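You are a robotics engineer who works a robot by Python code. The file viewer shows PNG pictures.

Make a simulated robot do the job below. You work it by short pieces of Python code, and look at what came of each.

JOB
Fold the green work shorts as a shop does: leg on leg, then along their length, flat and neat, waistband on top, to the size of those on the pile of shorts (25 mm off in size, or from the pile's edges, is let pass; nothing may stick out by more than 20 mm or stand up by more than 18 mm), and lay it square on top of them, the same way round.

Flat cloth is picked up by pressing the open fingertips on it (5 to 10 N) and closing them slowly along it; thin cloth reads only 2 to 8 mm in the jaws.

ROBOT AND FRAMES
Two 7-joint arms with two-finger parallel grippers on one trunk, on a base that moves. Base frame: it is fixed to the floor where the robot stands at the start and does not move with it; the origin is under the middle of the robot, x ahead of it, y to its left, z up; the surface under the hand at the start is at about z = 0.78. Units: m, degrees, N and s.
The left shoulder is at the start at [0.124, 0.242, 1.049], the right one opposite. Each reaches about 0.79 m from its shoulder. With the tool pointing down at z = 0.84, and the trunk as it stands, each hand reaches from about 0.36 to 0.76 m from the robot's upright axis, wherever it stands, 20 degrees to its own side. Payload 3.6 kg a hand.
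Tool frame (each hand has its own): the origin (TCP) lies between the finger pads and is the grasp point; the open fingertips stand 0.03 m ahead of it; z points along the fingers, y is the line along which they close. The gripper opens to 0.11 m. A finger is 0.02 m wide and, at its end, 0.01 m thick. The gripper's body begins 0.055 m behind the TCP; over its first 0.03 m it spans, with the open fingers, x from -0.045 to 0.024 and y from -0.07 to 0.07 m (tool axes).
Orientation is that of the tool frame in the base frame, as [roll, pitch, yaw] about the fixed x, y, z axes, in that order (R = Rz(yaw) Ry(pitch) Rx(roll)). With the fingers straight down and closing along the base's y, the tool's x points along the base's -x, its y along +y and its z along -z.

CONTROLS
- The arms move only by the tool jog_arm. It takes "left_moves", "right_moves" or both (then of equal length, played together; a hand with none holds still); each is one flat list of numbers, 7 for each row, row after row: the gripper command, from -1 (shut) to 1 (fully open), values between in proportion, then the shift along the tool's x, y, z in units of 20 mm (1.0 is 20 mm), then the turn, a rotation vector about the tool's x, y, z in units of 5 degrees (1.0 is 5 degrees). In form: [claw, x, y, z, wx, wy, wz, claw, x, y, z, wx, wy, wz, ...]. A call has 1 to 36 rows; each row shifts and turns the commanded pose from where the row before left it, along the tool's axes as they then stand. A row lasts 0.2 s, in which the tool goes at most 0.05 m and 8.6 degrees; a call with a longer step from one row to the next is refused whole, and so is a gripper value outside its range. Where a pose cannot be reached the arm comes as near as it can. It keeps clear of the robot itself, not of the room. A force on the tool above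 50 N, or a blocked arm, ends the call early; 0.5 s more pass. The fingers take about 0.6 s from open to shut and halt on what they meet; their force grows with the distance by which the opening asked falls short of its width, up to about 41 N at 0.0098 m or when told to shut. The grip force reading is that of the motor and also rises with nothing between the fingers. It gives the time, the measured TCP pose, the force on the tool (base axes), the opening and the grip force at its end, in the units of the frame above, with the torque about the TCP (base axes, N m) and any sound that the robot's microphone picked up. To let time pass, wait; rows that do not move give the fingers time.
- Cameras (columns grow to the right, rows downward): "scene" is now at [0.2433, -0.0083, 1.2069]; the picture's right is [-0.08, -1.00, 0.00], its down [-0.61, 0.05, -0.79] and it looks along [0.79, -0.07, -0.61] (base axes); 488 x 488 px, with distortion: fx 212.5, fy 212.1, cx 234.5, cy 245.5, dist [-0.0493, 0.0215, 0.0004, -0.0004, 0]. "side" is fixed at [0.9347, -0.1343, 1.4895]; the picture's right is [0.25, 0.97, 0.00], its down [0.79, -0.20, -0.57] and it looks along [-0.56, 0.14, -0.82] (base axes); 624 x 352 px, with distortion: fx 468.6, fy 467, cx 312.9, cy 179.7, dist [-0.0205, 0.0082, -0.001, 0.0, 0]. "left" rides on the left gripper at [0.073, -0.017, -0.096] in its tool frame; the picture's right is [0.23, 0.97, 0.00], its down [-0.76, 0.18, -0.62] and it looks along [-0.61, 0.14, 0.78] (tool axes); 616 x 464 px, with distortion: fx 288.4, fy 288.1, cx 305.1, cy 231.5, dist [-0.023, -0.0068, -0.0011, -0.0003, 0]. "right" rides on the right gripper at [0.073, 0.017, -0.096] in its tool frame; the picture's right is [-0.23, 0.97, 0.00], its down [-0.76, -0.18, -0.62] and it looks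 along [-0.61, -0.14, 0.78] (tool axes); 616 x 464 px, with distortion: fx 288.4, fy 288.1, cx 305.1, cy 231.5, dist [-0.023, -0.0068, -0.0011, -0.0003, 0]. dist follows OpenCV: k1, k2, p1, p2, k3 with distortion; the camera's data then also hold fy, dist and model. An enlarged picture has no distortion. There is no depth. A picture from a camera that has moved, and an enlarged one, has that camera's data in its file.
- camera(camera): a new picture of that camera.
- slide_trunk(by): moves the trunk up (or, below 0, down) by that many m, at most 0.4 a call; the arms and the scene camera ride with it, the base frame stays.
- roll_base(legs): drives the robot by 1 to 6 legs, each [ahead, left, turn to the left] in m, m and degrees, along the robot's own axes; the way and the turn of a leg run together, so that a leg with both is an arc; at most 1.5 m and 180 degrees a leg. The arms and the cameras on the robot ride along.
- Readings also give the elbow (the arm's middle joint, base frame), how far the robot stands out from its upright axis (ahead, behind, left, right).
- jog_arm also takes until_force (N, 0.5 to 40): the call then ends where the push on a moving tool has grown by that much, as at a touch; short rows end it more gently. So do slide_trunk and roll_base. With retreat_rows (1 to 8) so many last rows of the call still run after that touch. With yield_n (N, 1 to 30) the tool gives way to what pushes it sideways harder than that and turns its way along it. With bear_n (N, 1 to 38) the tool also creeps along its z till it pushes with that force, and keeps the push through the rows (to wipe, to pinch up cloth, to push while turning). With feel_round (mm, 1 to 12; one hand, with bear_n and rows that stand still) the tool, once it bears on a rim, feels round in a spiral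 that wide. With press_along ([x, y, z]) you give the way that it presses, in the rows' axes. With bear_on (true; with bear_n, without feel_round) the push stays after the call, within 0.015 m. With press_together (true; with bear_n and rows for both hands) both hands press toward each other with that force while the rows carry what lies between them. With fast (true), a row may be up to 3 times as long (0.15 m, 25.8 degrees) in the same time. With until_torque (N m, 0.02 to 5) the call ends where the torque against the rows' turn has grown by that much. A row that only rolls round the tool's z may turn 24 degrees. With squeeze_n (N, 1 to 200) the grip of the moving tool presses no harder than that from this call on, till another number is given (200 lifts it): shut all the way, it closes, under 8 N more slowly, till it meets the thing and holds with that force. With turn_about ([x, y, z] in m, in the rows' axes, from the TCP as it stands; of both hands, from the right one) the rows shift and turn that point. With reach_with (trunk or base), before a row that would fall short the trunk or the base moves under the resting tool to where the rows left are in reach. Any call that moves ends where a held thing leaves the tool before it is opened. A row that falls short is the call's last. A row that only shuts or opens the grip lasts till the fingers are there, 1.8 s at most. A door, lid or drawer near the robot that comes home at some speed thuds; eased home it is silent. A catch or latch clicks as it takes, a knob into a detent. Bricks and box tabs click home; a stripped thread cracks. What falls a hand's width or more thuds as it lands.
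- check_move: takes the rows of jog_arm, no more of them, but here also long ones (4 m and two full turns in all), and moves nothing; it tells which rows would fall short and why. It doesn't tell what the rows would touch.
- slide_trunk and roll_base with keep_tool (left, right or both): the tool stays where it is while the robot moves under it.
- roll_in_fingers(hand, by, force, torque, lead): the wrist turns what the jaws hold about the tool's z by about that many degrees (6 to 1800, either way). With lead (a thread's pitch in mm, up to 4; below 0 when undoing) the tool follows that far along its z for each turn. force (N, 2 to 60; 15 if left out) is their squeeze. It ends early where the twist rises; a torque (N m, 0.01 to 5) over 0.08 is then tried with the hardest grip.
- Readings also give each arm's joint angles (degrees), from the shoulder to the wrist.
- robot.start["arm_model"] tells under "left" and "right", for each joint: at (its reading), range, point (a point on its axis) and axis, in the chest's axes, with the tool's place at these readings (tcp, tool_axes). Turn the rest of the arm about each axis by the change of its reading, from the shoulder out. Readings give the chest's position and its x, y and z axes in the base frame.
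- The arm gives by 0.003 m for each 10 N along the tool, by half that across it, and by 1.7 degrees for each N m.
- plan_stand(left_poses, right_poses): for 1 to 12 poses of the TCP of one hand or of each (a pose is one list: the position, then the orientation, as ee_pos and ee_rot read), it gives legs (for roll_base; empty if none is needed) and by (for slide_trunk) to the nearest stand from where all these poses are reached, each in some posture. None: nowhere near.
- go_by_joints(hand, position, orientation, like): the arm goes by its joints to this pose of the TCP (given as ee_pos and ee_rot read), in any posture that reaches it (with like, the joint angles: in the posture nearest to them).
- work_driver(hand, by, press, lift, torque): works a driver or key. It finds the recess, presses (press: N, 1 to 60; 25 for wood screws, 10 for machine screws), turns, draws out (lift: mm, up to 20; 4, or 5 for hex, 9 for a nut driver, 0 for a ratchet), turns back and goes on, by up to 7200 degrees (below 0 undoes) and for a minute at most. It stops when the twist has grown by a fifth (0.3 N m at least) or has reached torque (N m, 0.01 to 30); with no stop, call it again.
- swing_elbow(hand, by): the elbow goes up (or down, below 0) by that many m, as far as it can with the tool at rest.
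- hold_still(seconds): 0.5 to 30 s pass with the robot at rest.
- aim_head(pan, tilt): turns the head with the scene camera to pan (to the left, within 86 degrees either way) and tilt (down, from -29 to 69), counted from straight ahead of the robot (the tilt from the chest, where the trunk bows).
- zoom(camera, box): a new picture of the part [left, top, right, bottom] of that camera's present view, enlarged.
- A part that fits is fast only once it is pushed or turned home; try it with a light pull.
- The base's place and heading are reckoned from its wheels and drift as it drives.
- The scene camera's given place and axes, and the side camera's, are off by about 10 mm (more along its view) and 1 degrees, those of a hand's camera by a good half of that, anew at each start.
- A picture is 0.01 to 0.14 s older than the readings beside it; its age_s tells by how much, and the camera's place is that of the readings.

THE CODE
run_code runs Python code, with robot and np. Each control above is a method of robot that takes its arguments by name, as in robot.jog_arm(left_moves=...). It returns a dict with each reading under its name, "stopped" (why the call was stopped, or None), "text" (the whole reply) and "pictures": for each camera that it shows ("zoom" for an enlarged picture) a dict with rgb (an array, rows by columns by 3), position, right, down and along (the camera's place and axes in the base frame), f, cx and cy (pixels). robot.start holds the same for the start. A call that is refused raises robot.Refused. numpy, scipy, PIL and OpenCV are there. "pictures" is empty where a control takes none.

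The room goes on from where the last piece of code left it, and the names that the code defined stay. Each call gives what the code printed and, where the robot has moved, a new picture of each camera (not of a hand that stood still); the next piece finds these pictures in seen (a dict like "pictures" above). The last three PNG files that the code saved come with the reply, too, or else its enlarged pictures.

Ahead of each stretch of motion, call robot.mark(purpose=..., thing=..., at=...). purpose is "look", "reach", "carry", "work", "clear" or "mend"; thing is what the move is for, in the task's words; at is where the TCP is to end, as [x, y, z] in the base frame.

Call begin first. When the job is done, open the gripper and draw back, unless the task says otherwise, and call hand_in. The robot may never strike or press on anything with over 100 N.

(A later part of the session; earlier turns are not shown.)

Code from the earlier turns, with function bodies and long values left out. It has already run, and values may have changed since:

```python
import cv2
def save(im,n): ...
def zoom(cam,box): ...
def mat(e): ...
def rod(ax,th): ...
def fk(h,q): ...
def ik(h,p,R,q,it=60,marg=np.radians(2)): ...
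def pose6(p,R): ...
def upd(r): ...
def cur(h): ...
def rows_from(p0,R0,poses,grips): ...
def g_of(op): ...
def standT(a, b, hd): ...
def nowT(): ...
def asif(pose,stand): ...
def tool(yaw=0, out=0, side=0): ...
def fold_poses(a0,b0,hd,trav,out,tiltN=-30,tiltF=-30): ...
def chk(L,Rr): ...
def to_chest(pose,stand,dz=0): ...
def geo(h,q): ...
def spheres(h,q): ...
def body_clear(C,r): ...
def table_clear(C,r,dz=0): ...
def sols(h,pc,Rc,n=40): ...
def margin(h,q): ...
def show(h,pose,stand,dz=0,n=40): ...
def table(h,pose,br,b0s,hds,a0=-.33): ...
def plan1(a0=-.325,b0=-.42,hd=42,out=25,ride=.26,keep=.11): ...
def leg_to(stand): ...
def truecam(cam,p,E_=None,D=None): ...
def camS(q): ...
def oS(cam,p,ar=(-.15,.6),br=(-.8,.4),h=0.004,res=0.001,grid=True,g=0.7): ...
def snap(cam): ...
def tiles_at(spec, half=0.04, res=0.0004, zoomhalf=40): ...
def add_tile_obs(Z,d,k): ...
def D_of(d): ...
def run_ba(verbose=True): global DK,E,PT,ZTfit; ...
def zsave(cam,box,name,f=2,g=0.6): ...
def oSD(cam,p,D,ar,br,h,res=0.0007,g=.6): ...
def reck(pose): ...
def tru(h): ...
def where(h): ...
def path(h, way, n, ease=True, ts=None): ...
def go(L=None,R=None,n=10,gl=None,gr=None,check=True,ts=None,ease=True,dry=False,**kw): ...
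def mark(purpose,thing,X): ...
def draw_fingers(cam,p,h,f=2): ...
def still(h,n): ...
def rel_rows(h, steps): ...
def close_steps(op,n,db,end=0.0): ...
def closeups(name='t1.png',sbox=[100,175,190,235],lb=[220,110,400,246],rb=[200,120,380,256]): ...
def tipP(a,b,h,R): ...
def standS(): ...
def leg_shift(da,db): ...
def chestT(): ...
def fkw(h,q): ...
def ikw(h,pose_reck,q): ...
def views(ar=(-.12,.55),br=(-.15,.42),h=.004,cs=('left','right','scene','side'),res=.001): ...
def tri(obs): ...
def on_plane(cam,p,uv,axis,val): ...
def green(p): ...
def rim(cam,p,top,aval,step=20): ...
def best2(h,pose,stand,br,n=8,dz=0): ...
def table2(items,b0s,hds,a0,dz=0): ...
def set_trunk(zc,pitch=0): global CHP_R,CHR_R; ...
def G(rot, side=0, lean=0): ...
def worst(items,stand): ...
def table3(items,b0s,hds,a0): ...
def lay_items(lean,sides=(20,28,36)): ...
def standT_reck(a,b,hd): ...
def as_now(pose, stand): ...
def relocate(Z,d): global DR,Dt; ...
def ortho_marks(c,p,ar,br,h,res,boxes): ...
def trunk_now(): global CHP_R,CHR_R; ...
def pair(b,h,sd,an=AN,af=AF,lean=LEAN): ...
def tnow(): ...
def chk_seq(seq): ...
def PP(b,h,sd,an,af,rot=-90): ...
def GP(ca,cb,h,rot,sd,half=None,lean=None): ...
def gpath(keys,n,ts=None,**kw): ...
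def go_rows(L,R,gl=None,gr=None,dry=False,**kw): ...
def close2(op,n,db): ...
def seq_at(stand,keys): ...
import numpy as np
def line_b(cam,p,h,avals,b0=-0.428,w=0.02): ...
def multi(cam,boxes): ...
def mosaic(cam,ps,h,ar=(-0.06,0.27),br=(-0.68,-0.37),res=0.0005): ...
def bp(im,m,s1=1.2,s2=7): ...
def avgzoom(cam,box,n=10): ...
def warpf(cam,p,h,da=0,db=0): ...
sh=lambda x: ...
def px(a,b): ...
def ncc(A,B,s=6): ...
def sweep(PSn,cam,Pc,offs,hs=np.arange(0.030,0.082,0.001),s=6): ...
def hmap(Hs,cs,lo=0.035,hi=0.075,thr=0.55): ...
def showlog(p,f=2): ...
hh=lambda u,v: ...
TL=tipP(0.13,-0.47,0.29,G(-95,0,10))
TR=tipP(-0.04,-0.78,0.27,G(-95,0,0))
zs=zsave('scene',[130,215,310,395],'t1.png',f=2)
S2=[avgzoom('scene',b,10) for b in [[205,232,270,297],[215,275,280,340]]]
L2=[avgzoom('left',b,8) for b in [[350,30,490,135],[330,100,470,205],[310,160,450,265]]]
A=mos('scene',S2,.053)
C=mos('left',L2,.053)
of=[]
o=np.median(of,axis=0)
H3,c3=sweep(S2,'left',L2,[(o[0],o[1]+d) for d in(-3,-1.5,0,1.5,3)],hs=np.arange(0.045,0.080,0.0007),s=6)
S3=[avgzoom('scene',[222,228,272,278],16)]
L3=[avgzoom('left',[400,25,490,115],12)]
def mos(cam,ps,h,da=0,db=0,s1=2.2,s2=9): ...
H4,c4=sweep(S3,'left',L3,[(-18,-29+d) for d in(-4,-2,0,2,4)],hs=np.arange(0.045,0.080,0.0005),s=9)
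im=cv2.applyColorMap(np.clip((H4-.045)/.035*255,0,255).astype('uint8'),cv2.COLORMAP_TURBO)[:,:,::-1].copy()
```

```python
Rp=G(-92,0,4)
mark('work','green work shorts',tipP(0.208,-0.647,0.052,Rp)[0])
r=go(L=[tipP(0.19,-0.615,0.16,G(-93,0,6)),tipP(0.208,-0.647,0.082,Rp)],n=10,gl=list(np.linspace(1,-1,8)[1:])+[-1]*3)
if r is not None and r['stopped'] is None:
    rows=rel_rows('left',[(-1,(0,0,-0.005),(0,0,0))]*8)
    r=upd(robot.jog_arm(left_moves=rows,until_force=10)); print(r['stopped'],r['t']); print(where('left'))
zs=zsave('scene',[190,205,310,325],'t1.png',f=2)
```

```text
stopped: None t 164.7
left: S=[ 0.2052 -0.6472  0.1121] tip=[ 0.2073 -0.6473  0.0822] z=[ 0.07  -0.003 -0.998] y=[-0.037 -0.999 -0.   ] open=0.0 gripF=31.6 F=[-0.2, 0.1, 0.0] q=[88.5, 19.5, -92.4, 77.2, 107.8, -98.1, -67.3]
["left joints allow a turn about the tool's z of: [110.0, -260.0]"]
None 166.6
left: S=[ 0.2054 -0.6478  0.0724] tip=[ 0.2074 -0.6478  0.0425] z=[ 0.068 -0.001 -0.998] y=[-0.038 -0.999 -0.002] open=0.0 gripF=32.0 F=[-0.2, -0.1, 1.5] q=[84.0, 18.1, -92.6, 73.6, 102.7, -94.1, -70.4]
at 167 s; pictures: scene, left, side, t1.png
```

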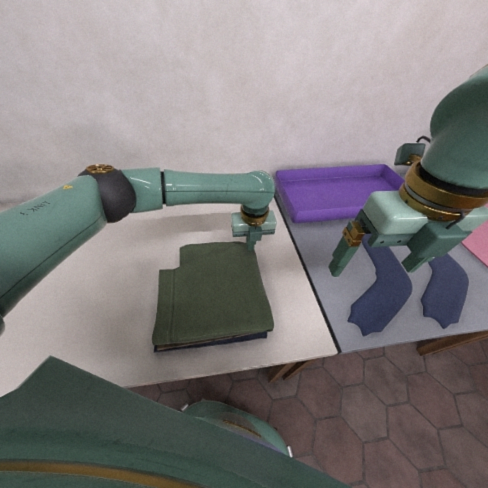

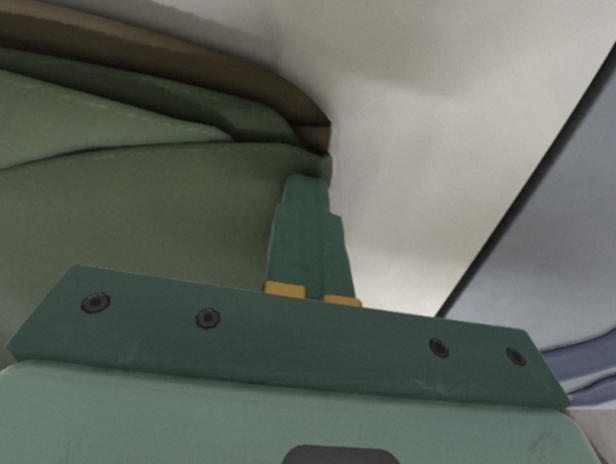

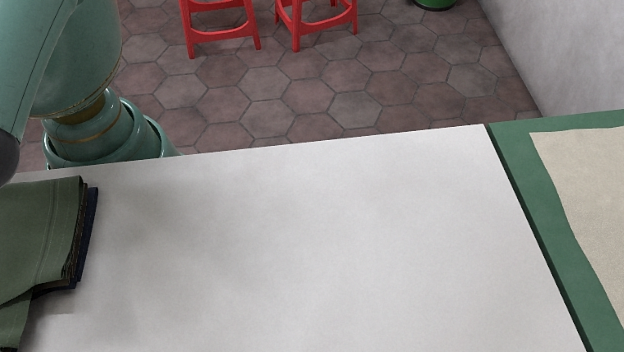

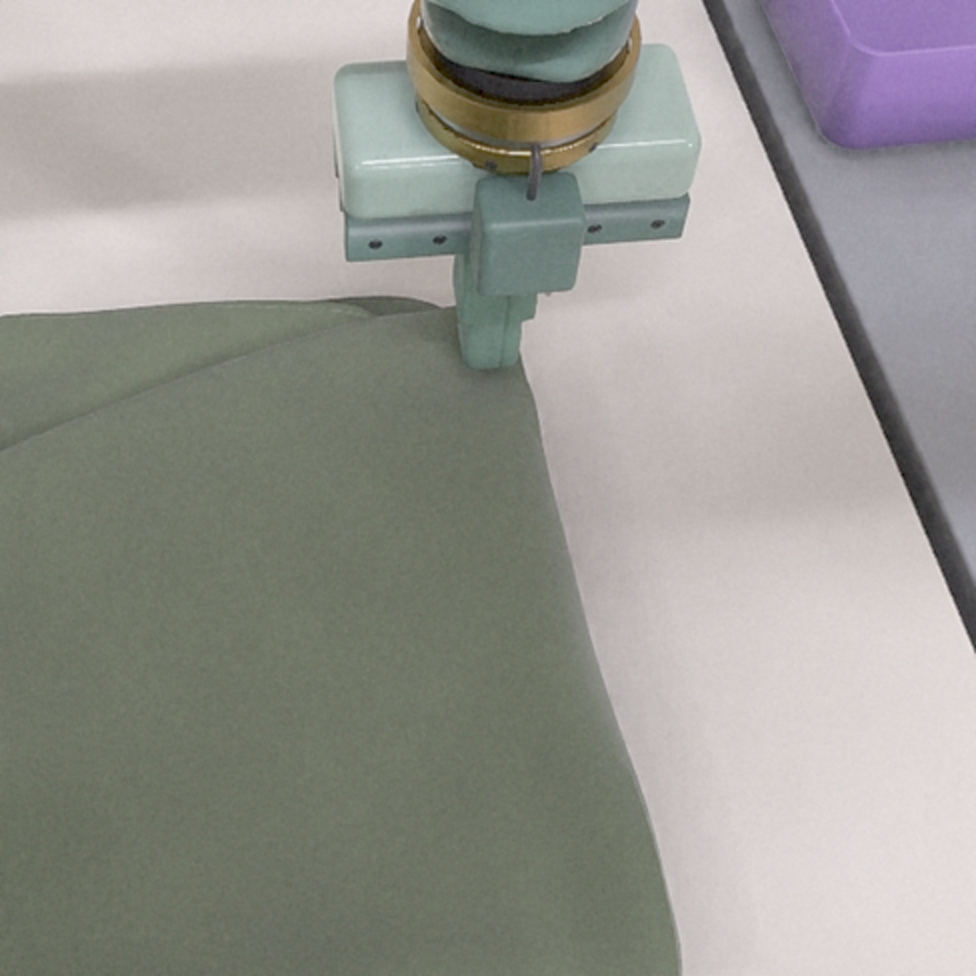

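```python
rows=rel_rows('left',[(-1,(0,0,-0.003),(0,0,0))]*4)
r=upd(robot.jog_arm(left_moves=rows,until_force=9)); print(r['stopped'],r['t']); print(where('left'))
mark('clear','green work shorts',TL[0])
r=go(L=[tipP(0.208,-0.647,0.095,Rp),tipP(0.19,-0.605,0.19,G(-93,0,6)),TL],n=12,gl=[-1]*4+list(np.linspace(-1,1,9)[1:]))
S3=[avgzoom('scene',[222,228,272,278],14)]
L3=[avgzoom('left',[400,25,490,115],10)]
save(np.hstack([showlog(S3[0],1.5)[:693],showlog(L3[0],1.5)[:693]]),'t2.png')
H5,c5=sweep(S3,'left',L3,[(-18,-29+d) for d in(-4,-2,0,2,4)],hs=np.arange(0.045,0.080,0.0005),s=9)
im=cv2.applyColorMap(np.clip((H5-.045)/.035*255,0,255).astype('uint8'),cv2.COLORMAP_TURBO)[:,:,::-1].copy(); im[c5<0.6]=40
for a in np.arange(0.155,0.245,0.005):
    for b in np.arange(-0.67,-0.583,0.005):
        v,u=px(a,b)
        if c5[v,u]>.6: cv2.putText(im,str(int(round(H5[v,u]*1000))),(u-9,v+4),0,0.38,(0,0,0),1)
save(cv2.resize(im,None,fx=1.6,fy=1.6),'t1.png')
zs=zsave('scene',[130,215,310,395],'t3.png',f=2)
```

```text
stopped in row 4 (left hand): the force on the tool changed by as much as was asked; the commanded pose now lies on the row's line, as far along as the tool got 168.1
left: S=[ 0.2057 -0.6483  0.0697] tip=[ 0.2078 -0.6483  0.0398] z=[ 0.07  -0.003 -0.998] y=[-0.037 -0.999 -0.   ] open=0.0 gripF=31.7 F=[0.5, -0.8, 2.8] q=[83.6, 17.9, -92.5, 73.3, 102.2, -93.8, -70.6]
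stopped: None t 171.0
left: S=[ 0.1251 -0.4684  0.3175] tip=[ 0.1304 -0.469   0.288 ] z=[ 0.176 -0.021 -0.984] y=[-0.09  -0.996  0.005] open=0.11 gripF=0.0 F=[-0.1, 0.0, -0.1] q=[118.5, 54.3, -90.8, 126.9, 137.6, -117.4, -47.3]
["left joints allow a turn about the tool's z of: [160.0, -250.0]"]
at 171 s; pictures: scene, left, side, t2.png, t1.png, t3.png
```

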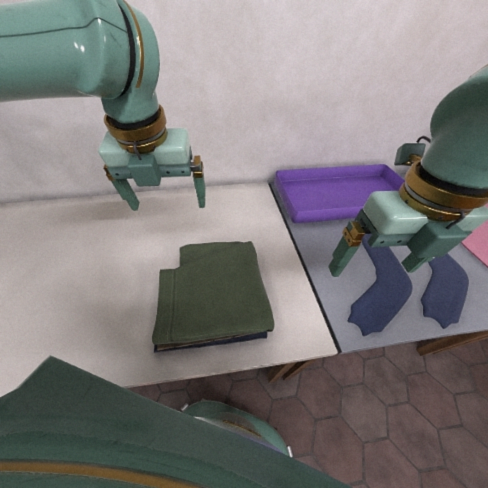

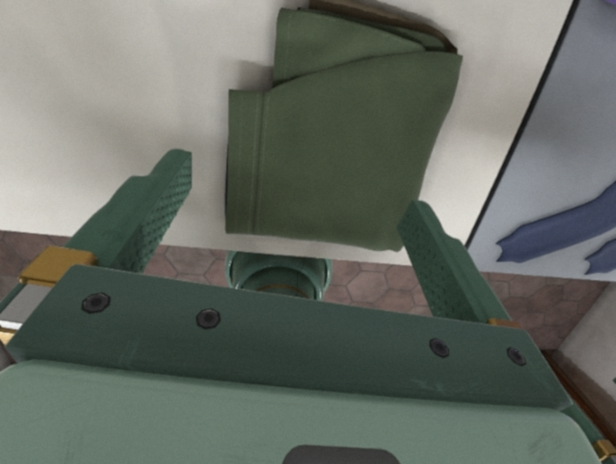

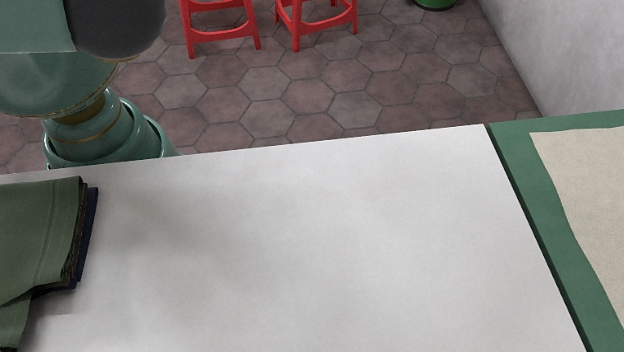

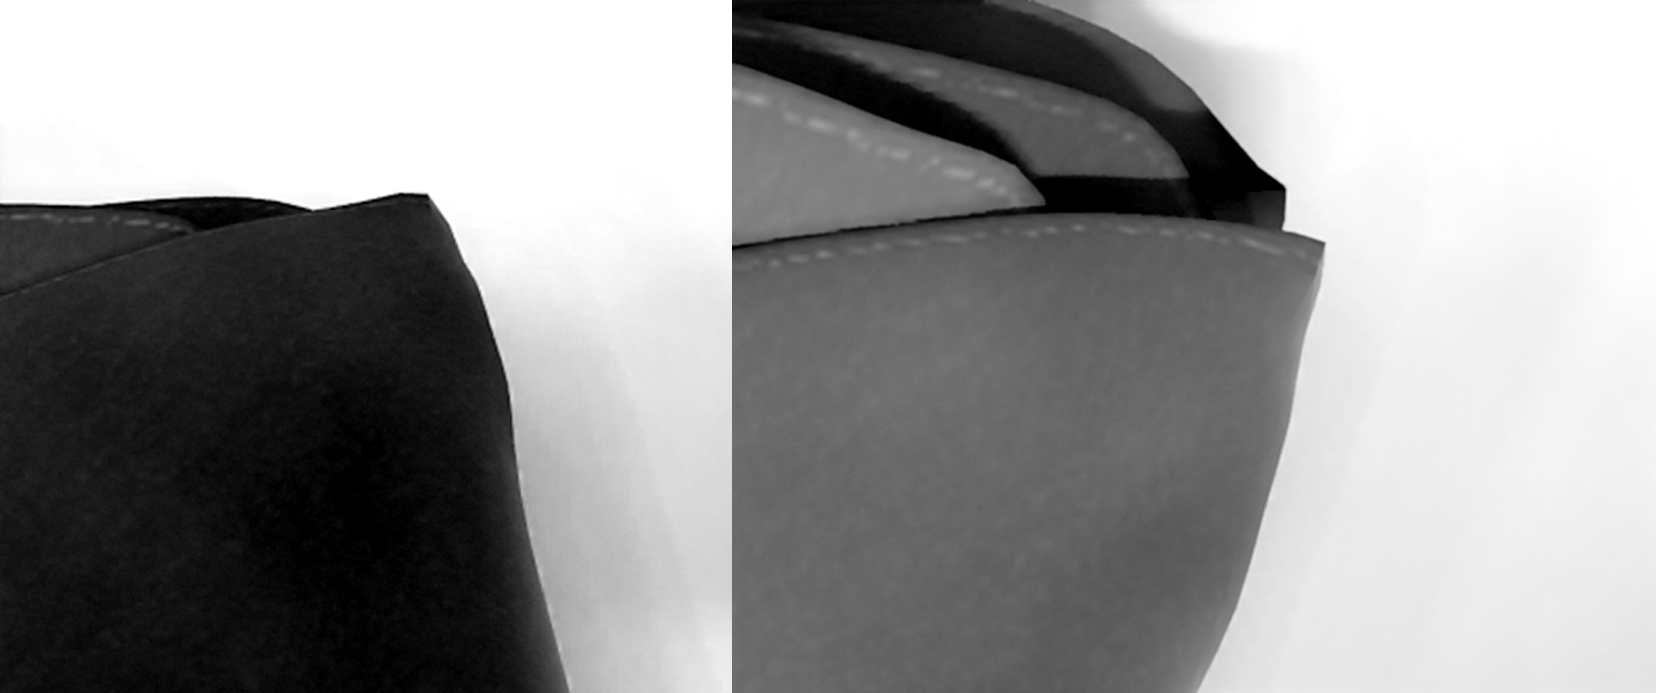

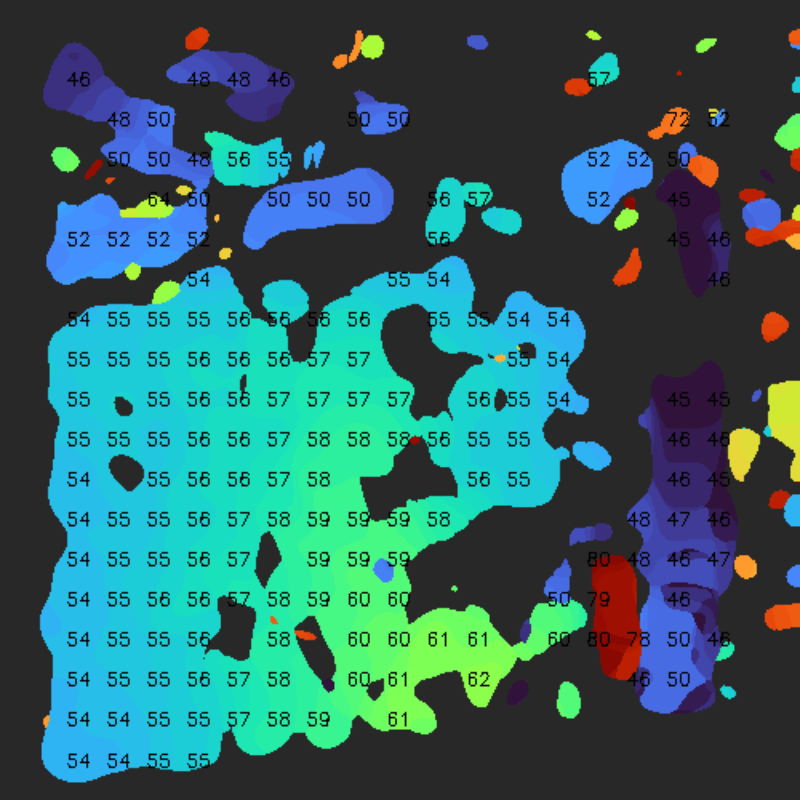

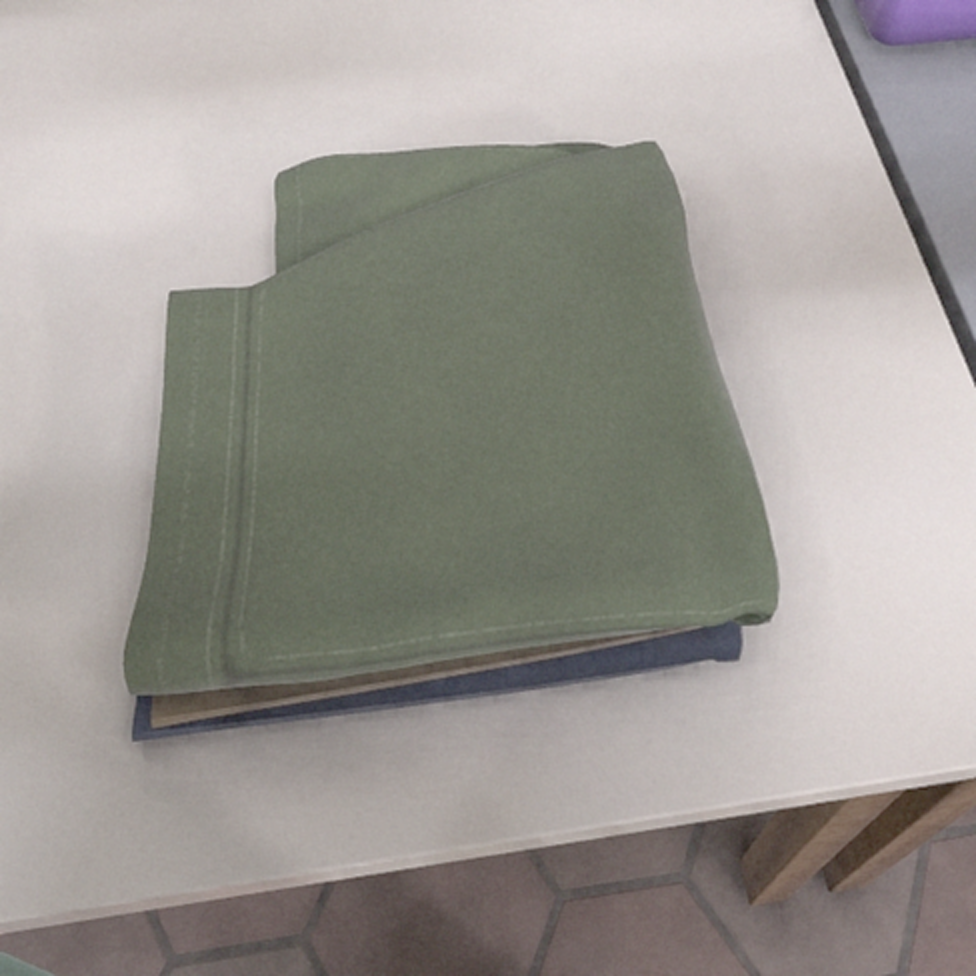

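```python
S4=[avgzoom('scene',[232,295,282,345],12)]
R4=[avgzoom('right',[120,70,230,152],10)]
save(np.hstack([showlog(S4[0],1.5)[:693],showlog(R4[0],1.5)[:693]]),'t2.png')
AR=(-0.06,0.04);BR=(-0.68,-0.58);RES=0.0002
A=mos('scene',S4,.055);C=mos('right',R4,.055)
v,u=px(0.012,-0.605); R_=cv2.matchTemplate(C[v-110:v+110,u-110:u+110],A[v-55:v+55,u-55:u+55],cv2.TM_CCOEFF_NORMED); k=np.array(np.unravel_index(R_.argmax(),R_.shape))-55; print(R_.max(),k)
H6,c6=sweep(S4,'right',R4,[(k[0]+d,k[1]+0.5*d) for d in(-3,-1.5,0,1.5,3)],hs=np.arange(0.045,0.080,0.0005),s=9)
im=cv2.applyColorMap(np.clip((H6-.045)/.035*255,0,255).astype('uint8'),cv2.COLORMAP_TURBO)[:,:,::-1].copy(); im[c6<0.6]=40
for a in np.arange(-0.055,0.036,0.005):
    for b in np.arange(-0.67,-0.583,0.005):
        v,u=px(a,b)
        if c6[v,u]>.6: cv2.putText(im,str(int(round(H6[v,u]*1000))),(u-9,v+4),0,0.38,(0,0,0),1)
save(cv2.resize(im,None,fx=1.6,fy=1.6),'t1.png')
save(oS('scene',zoom('scene',[130,215,310,395]),(-0.12,0.34),(-0.74,-0.30),0.05,0.0005,True,0.6),'t3.png')
```

```text
0.6824284 [-13  -4]
at 171 s; pictures: t2.png, t1.png, t3.png
```

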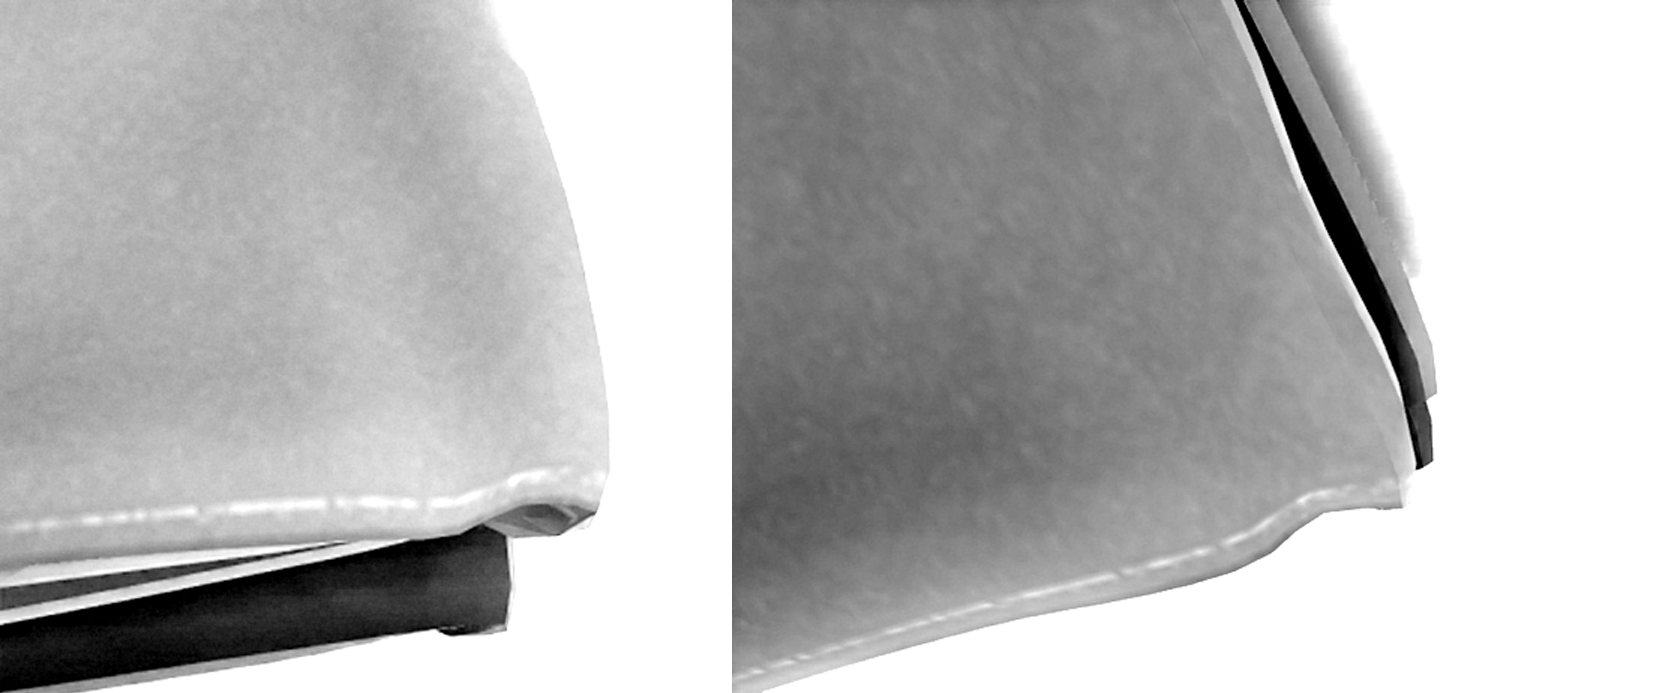

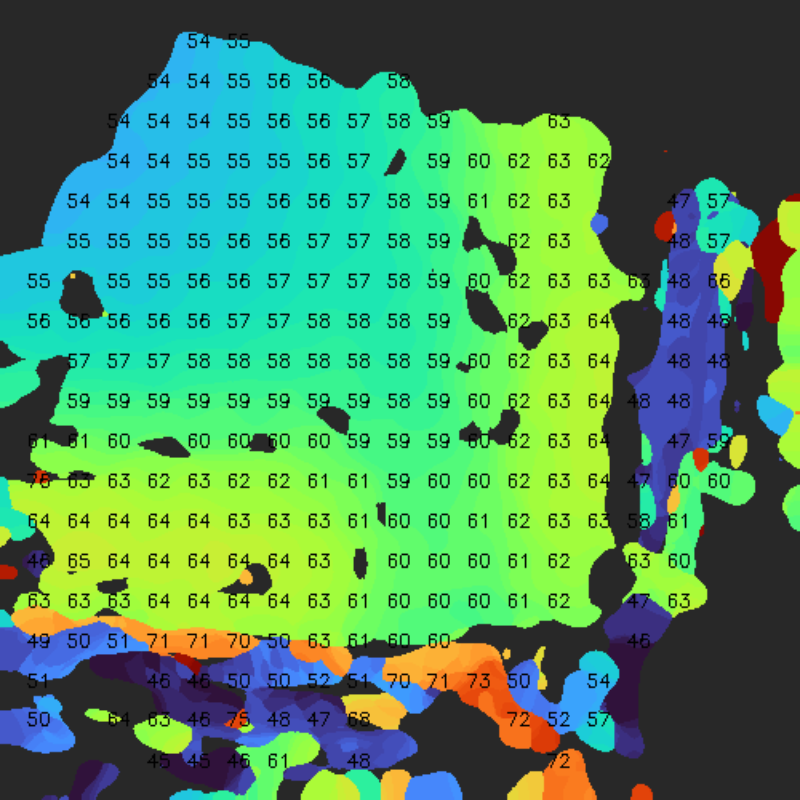

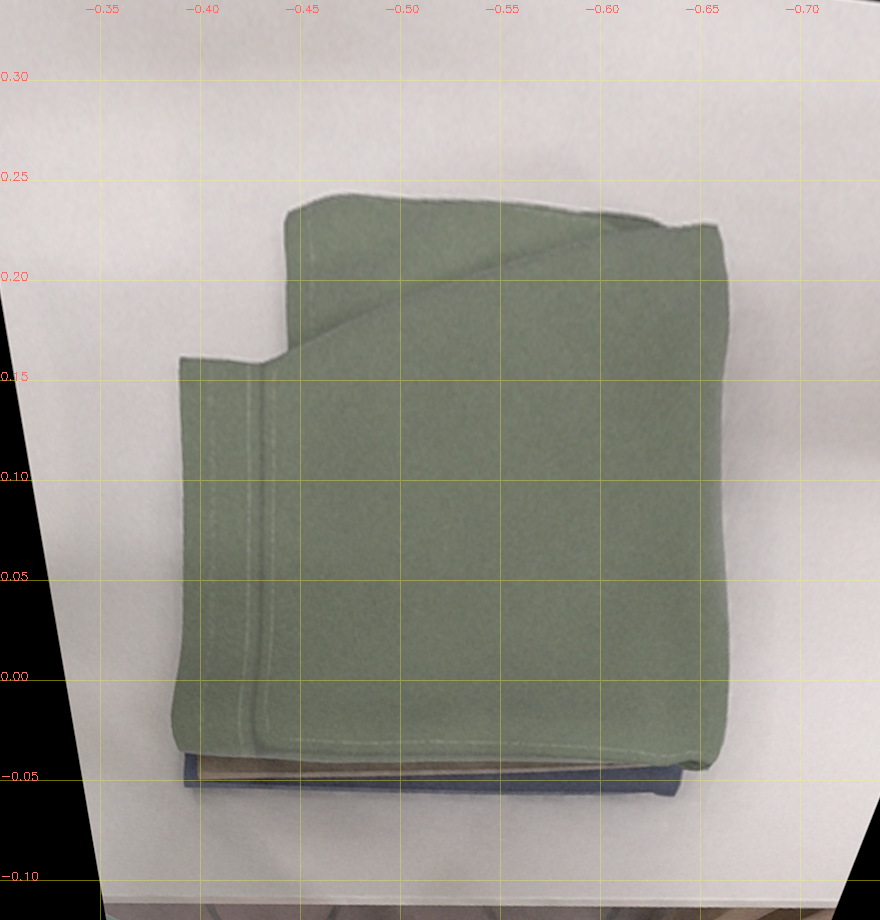

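Request:
hand_in()

```text
Handed in.
```

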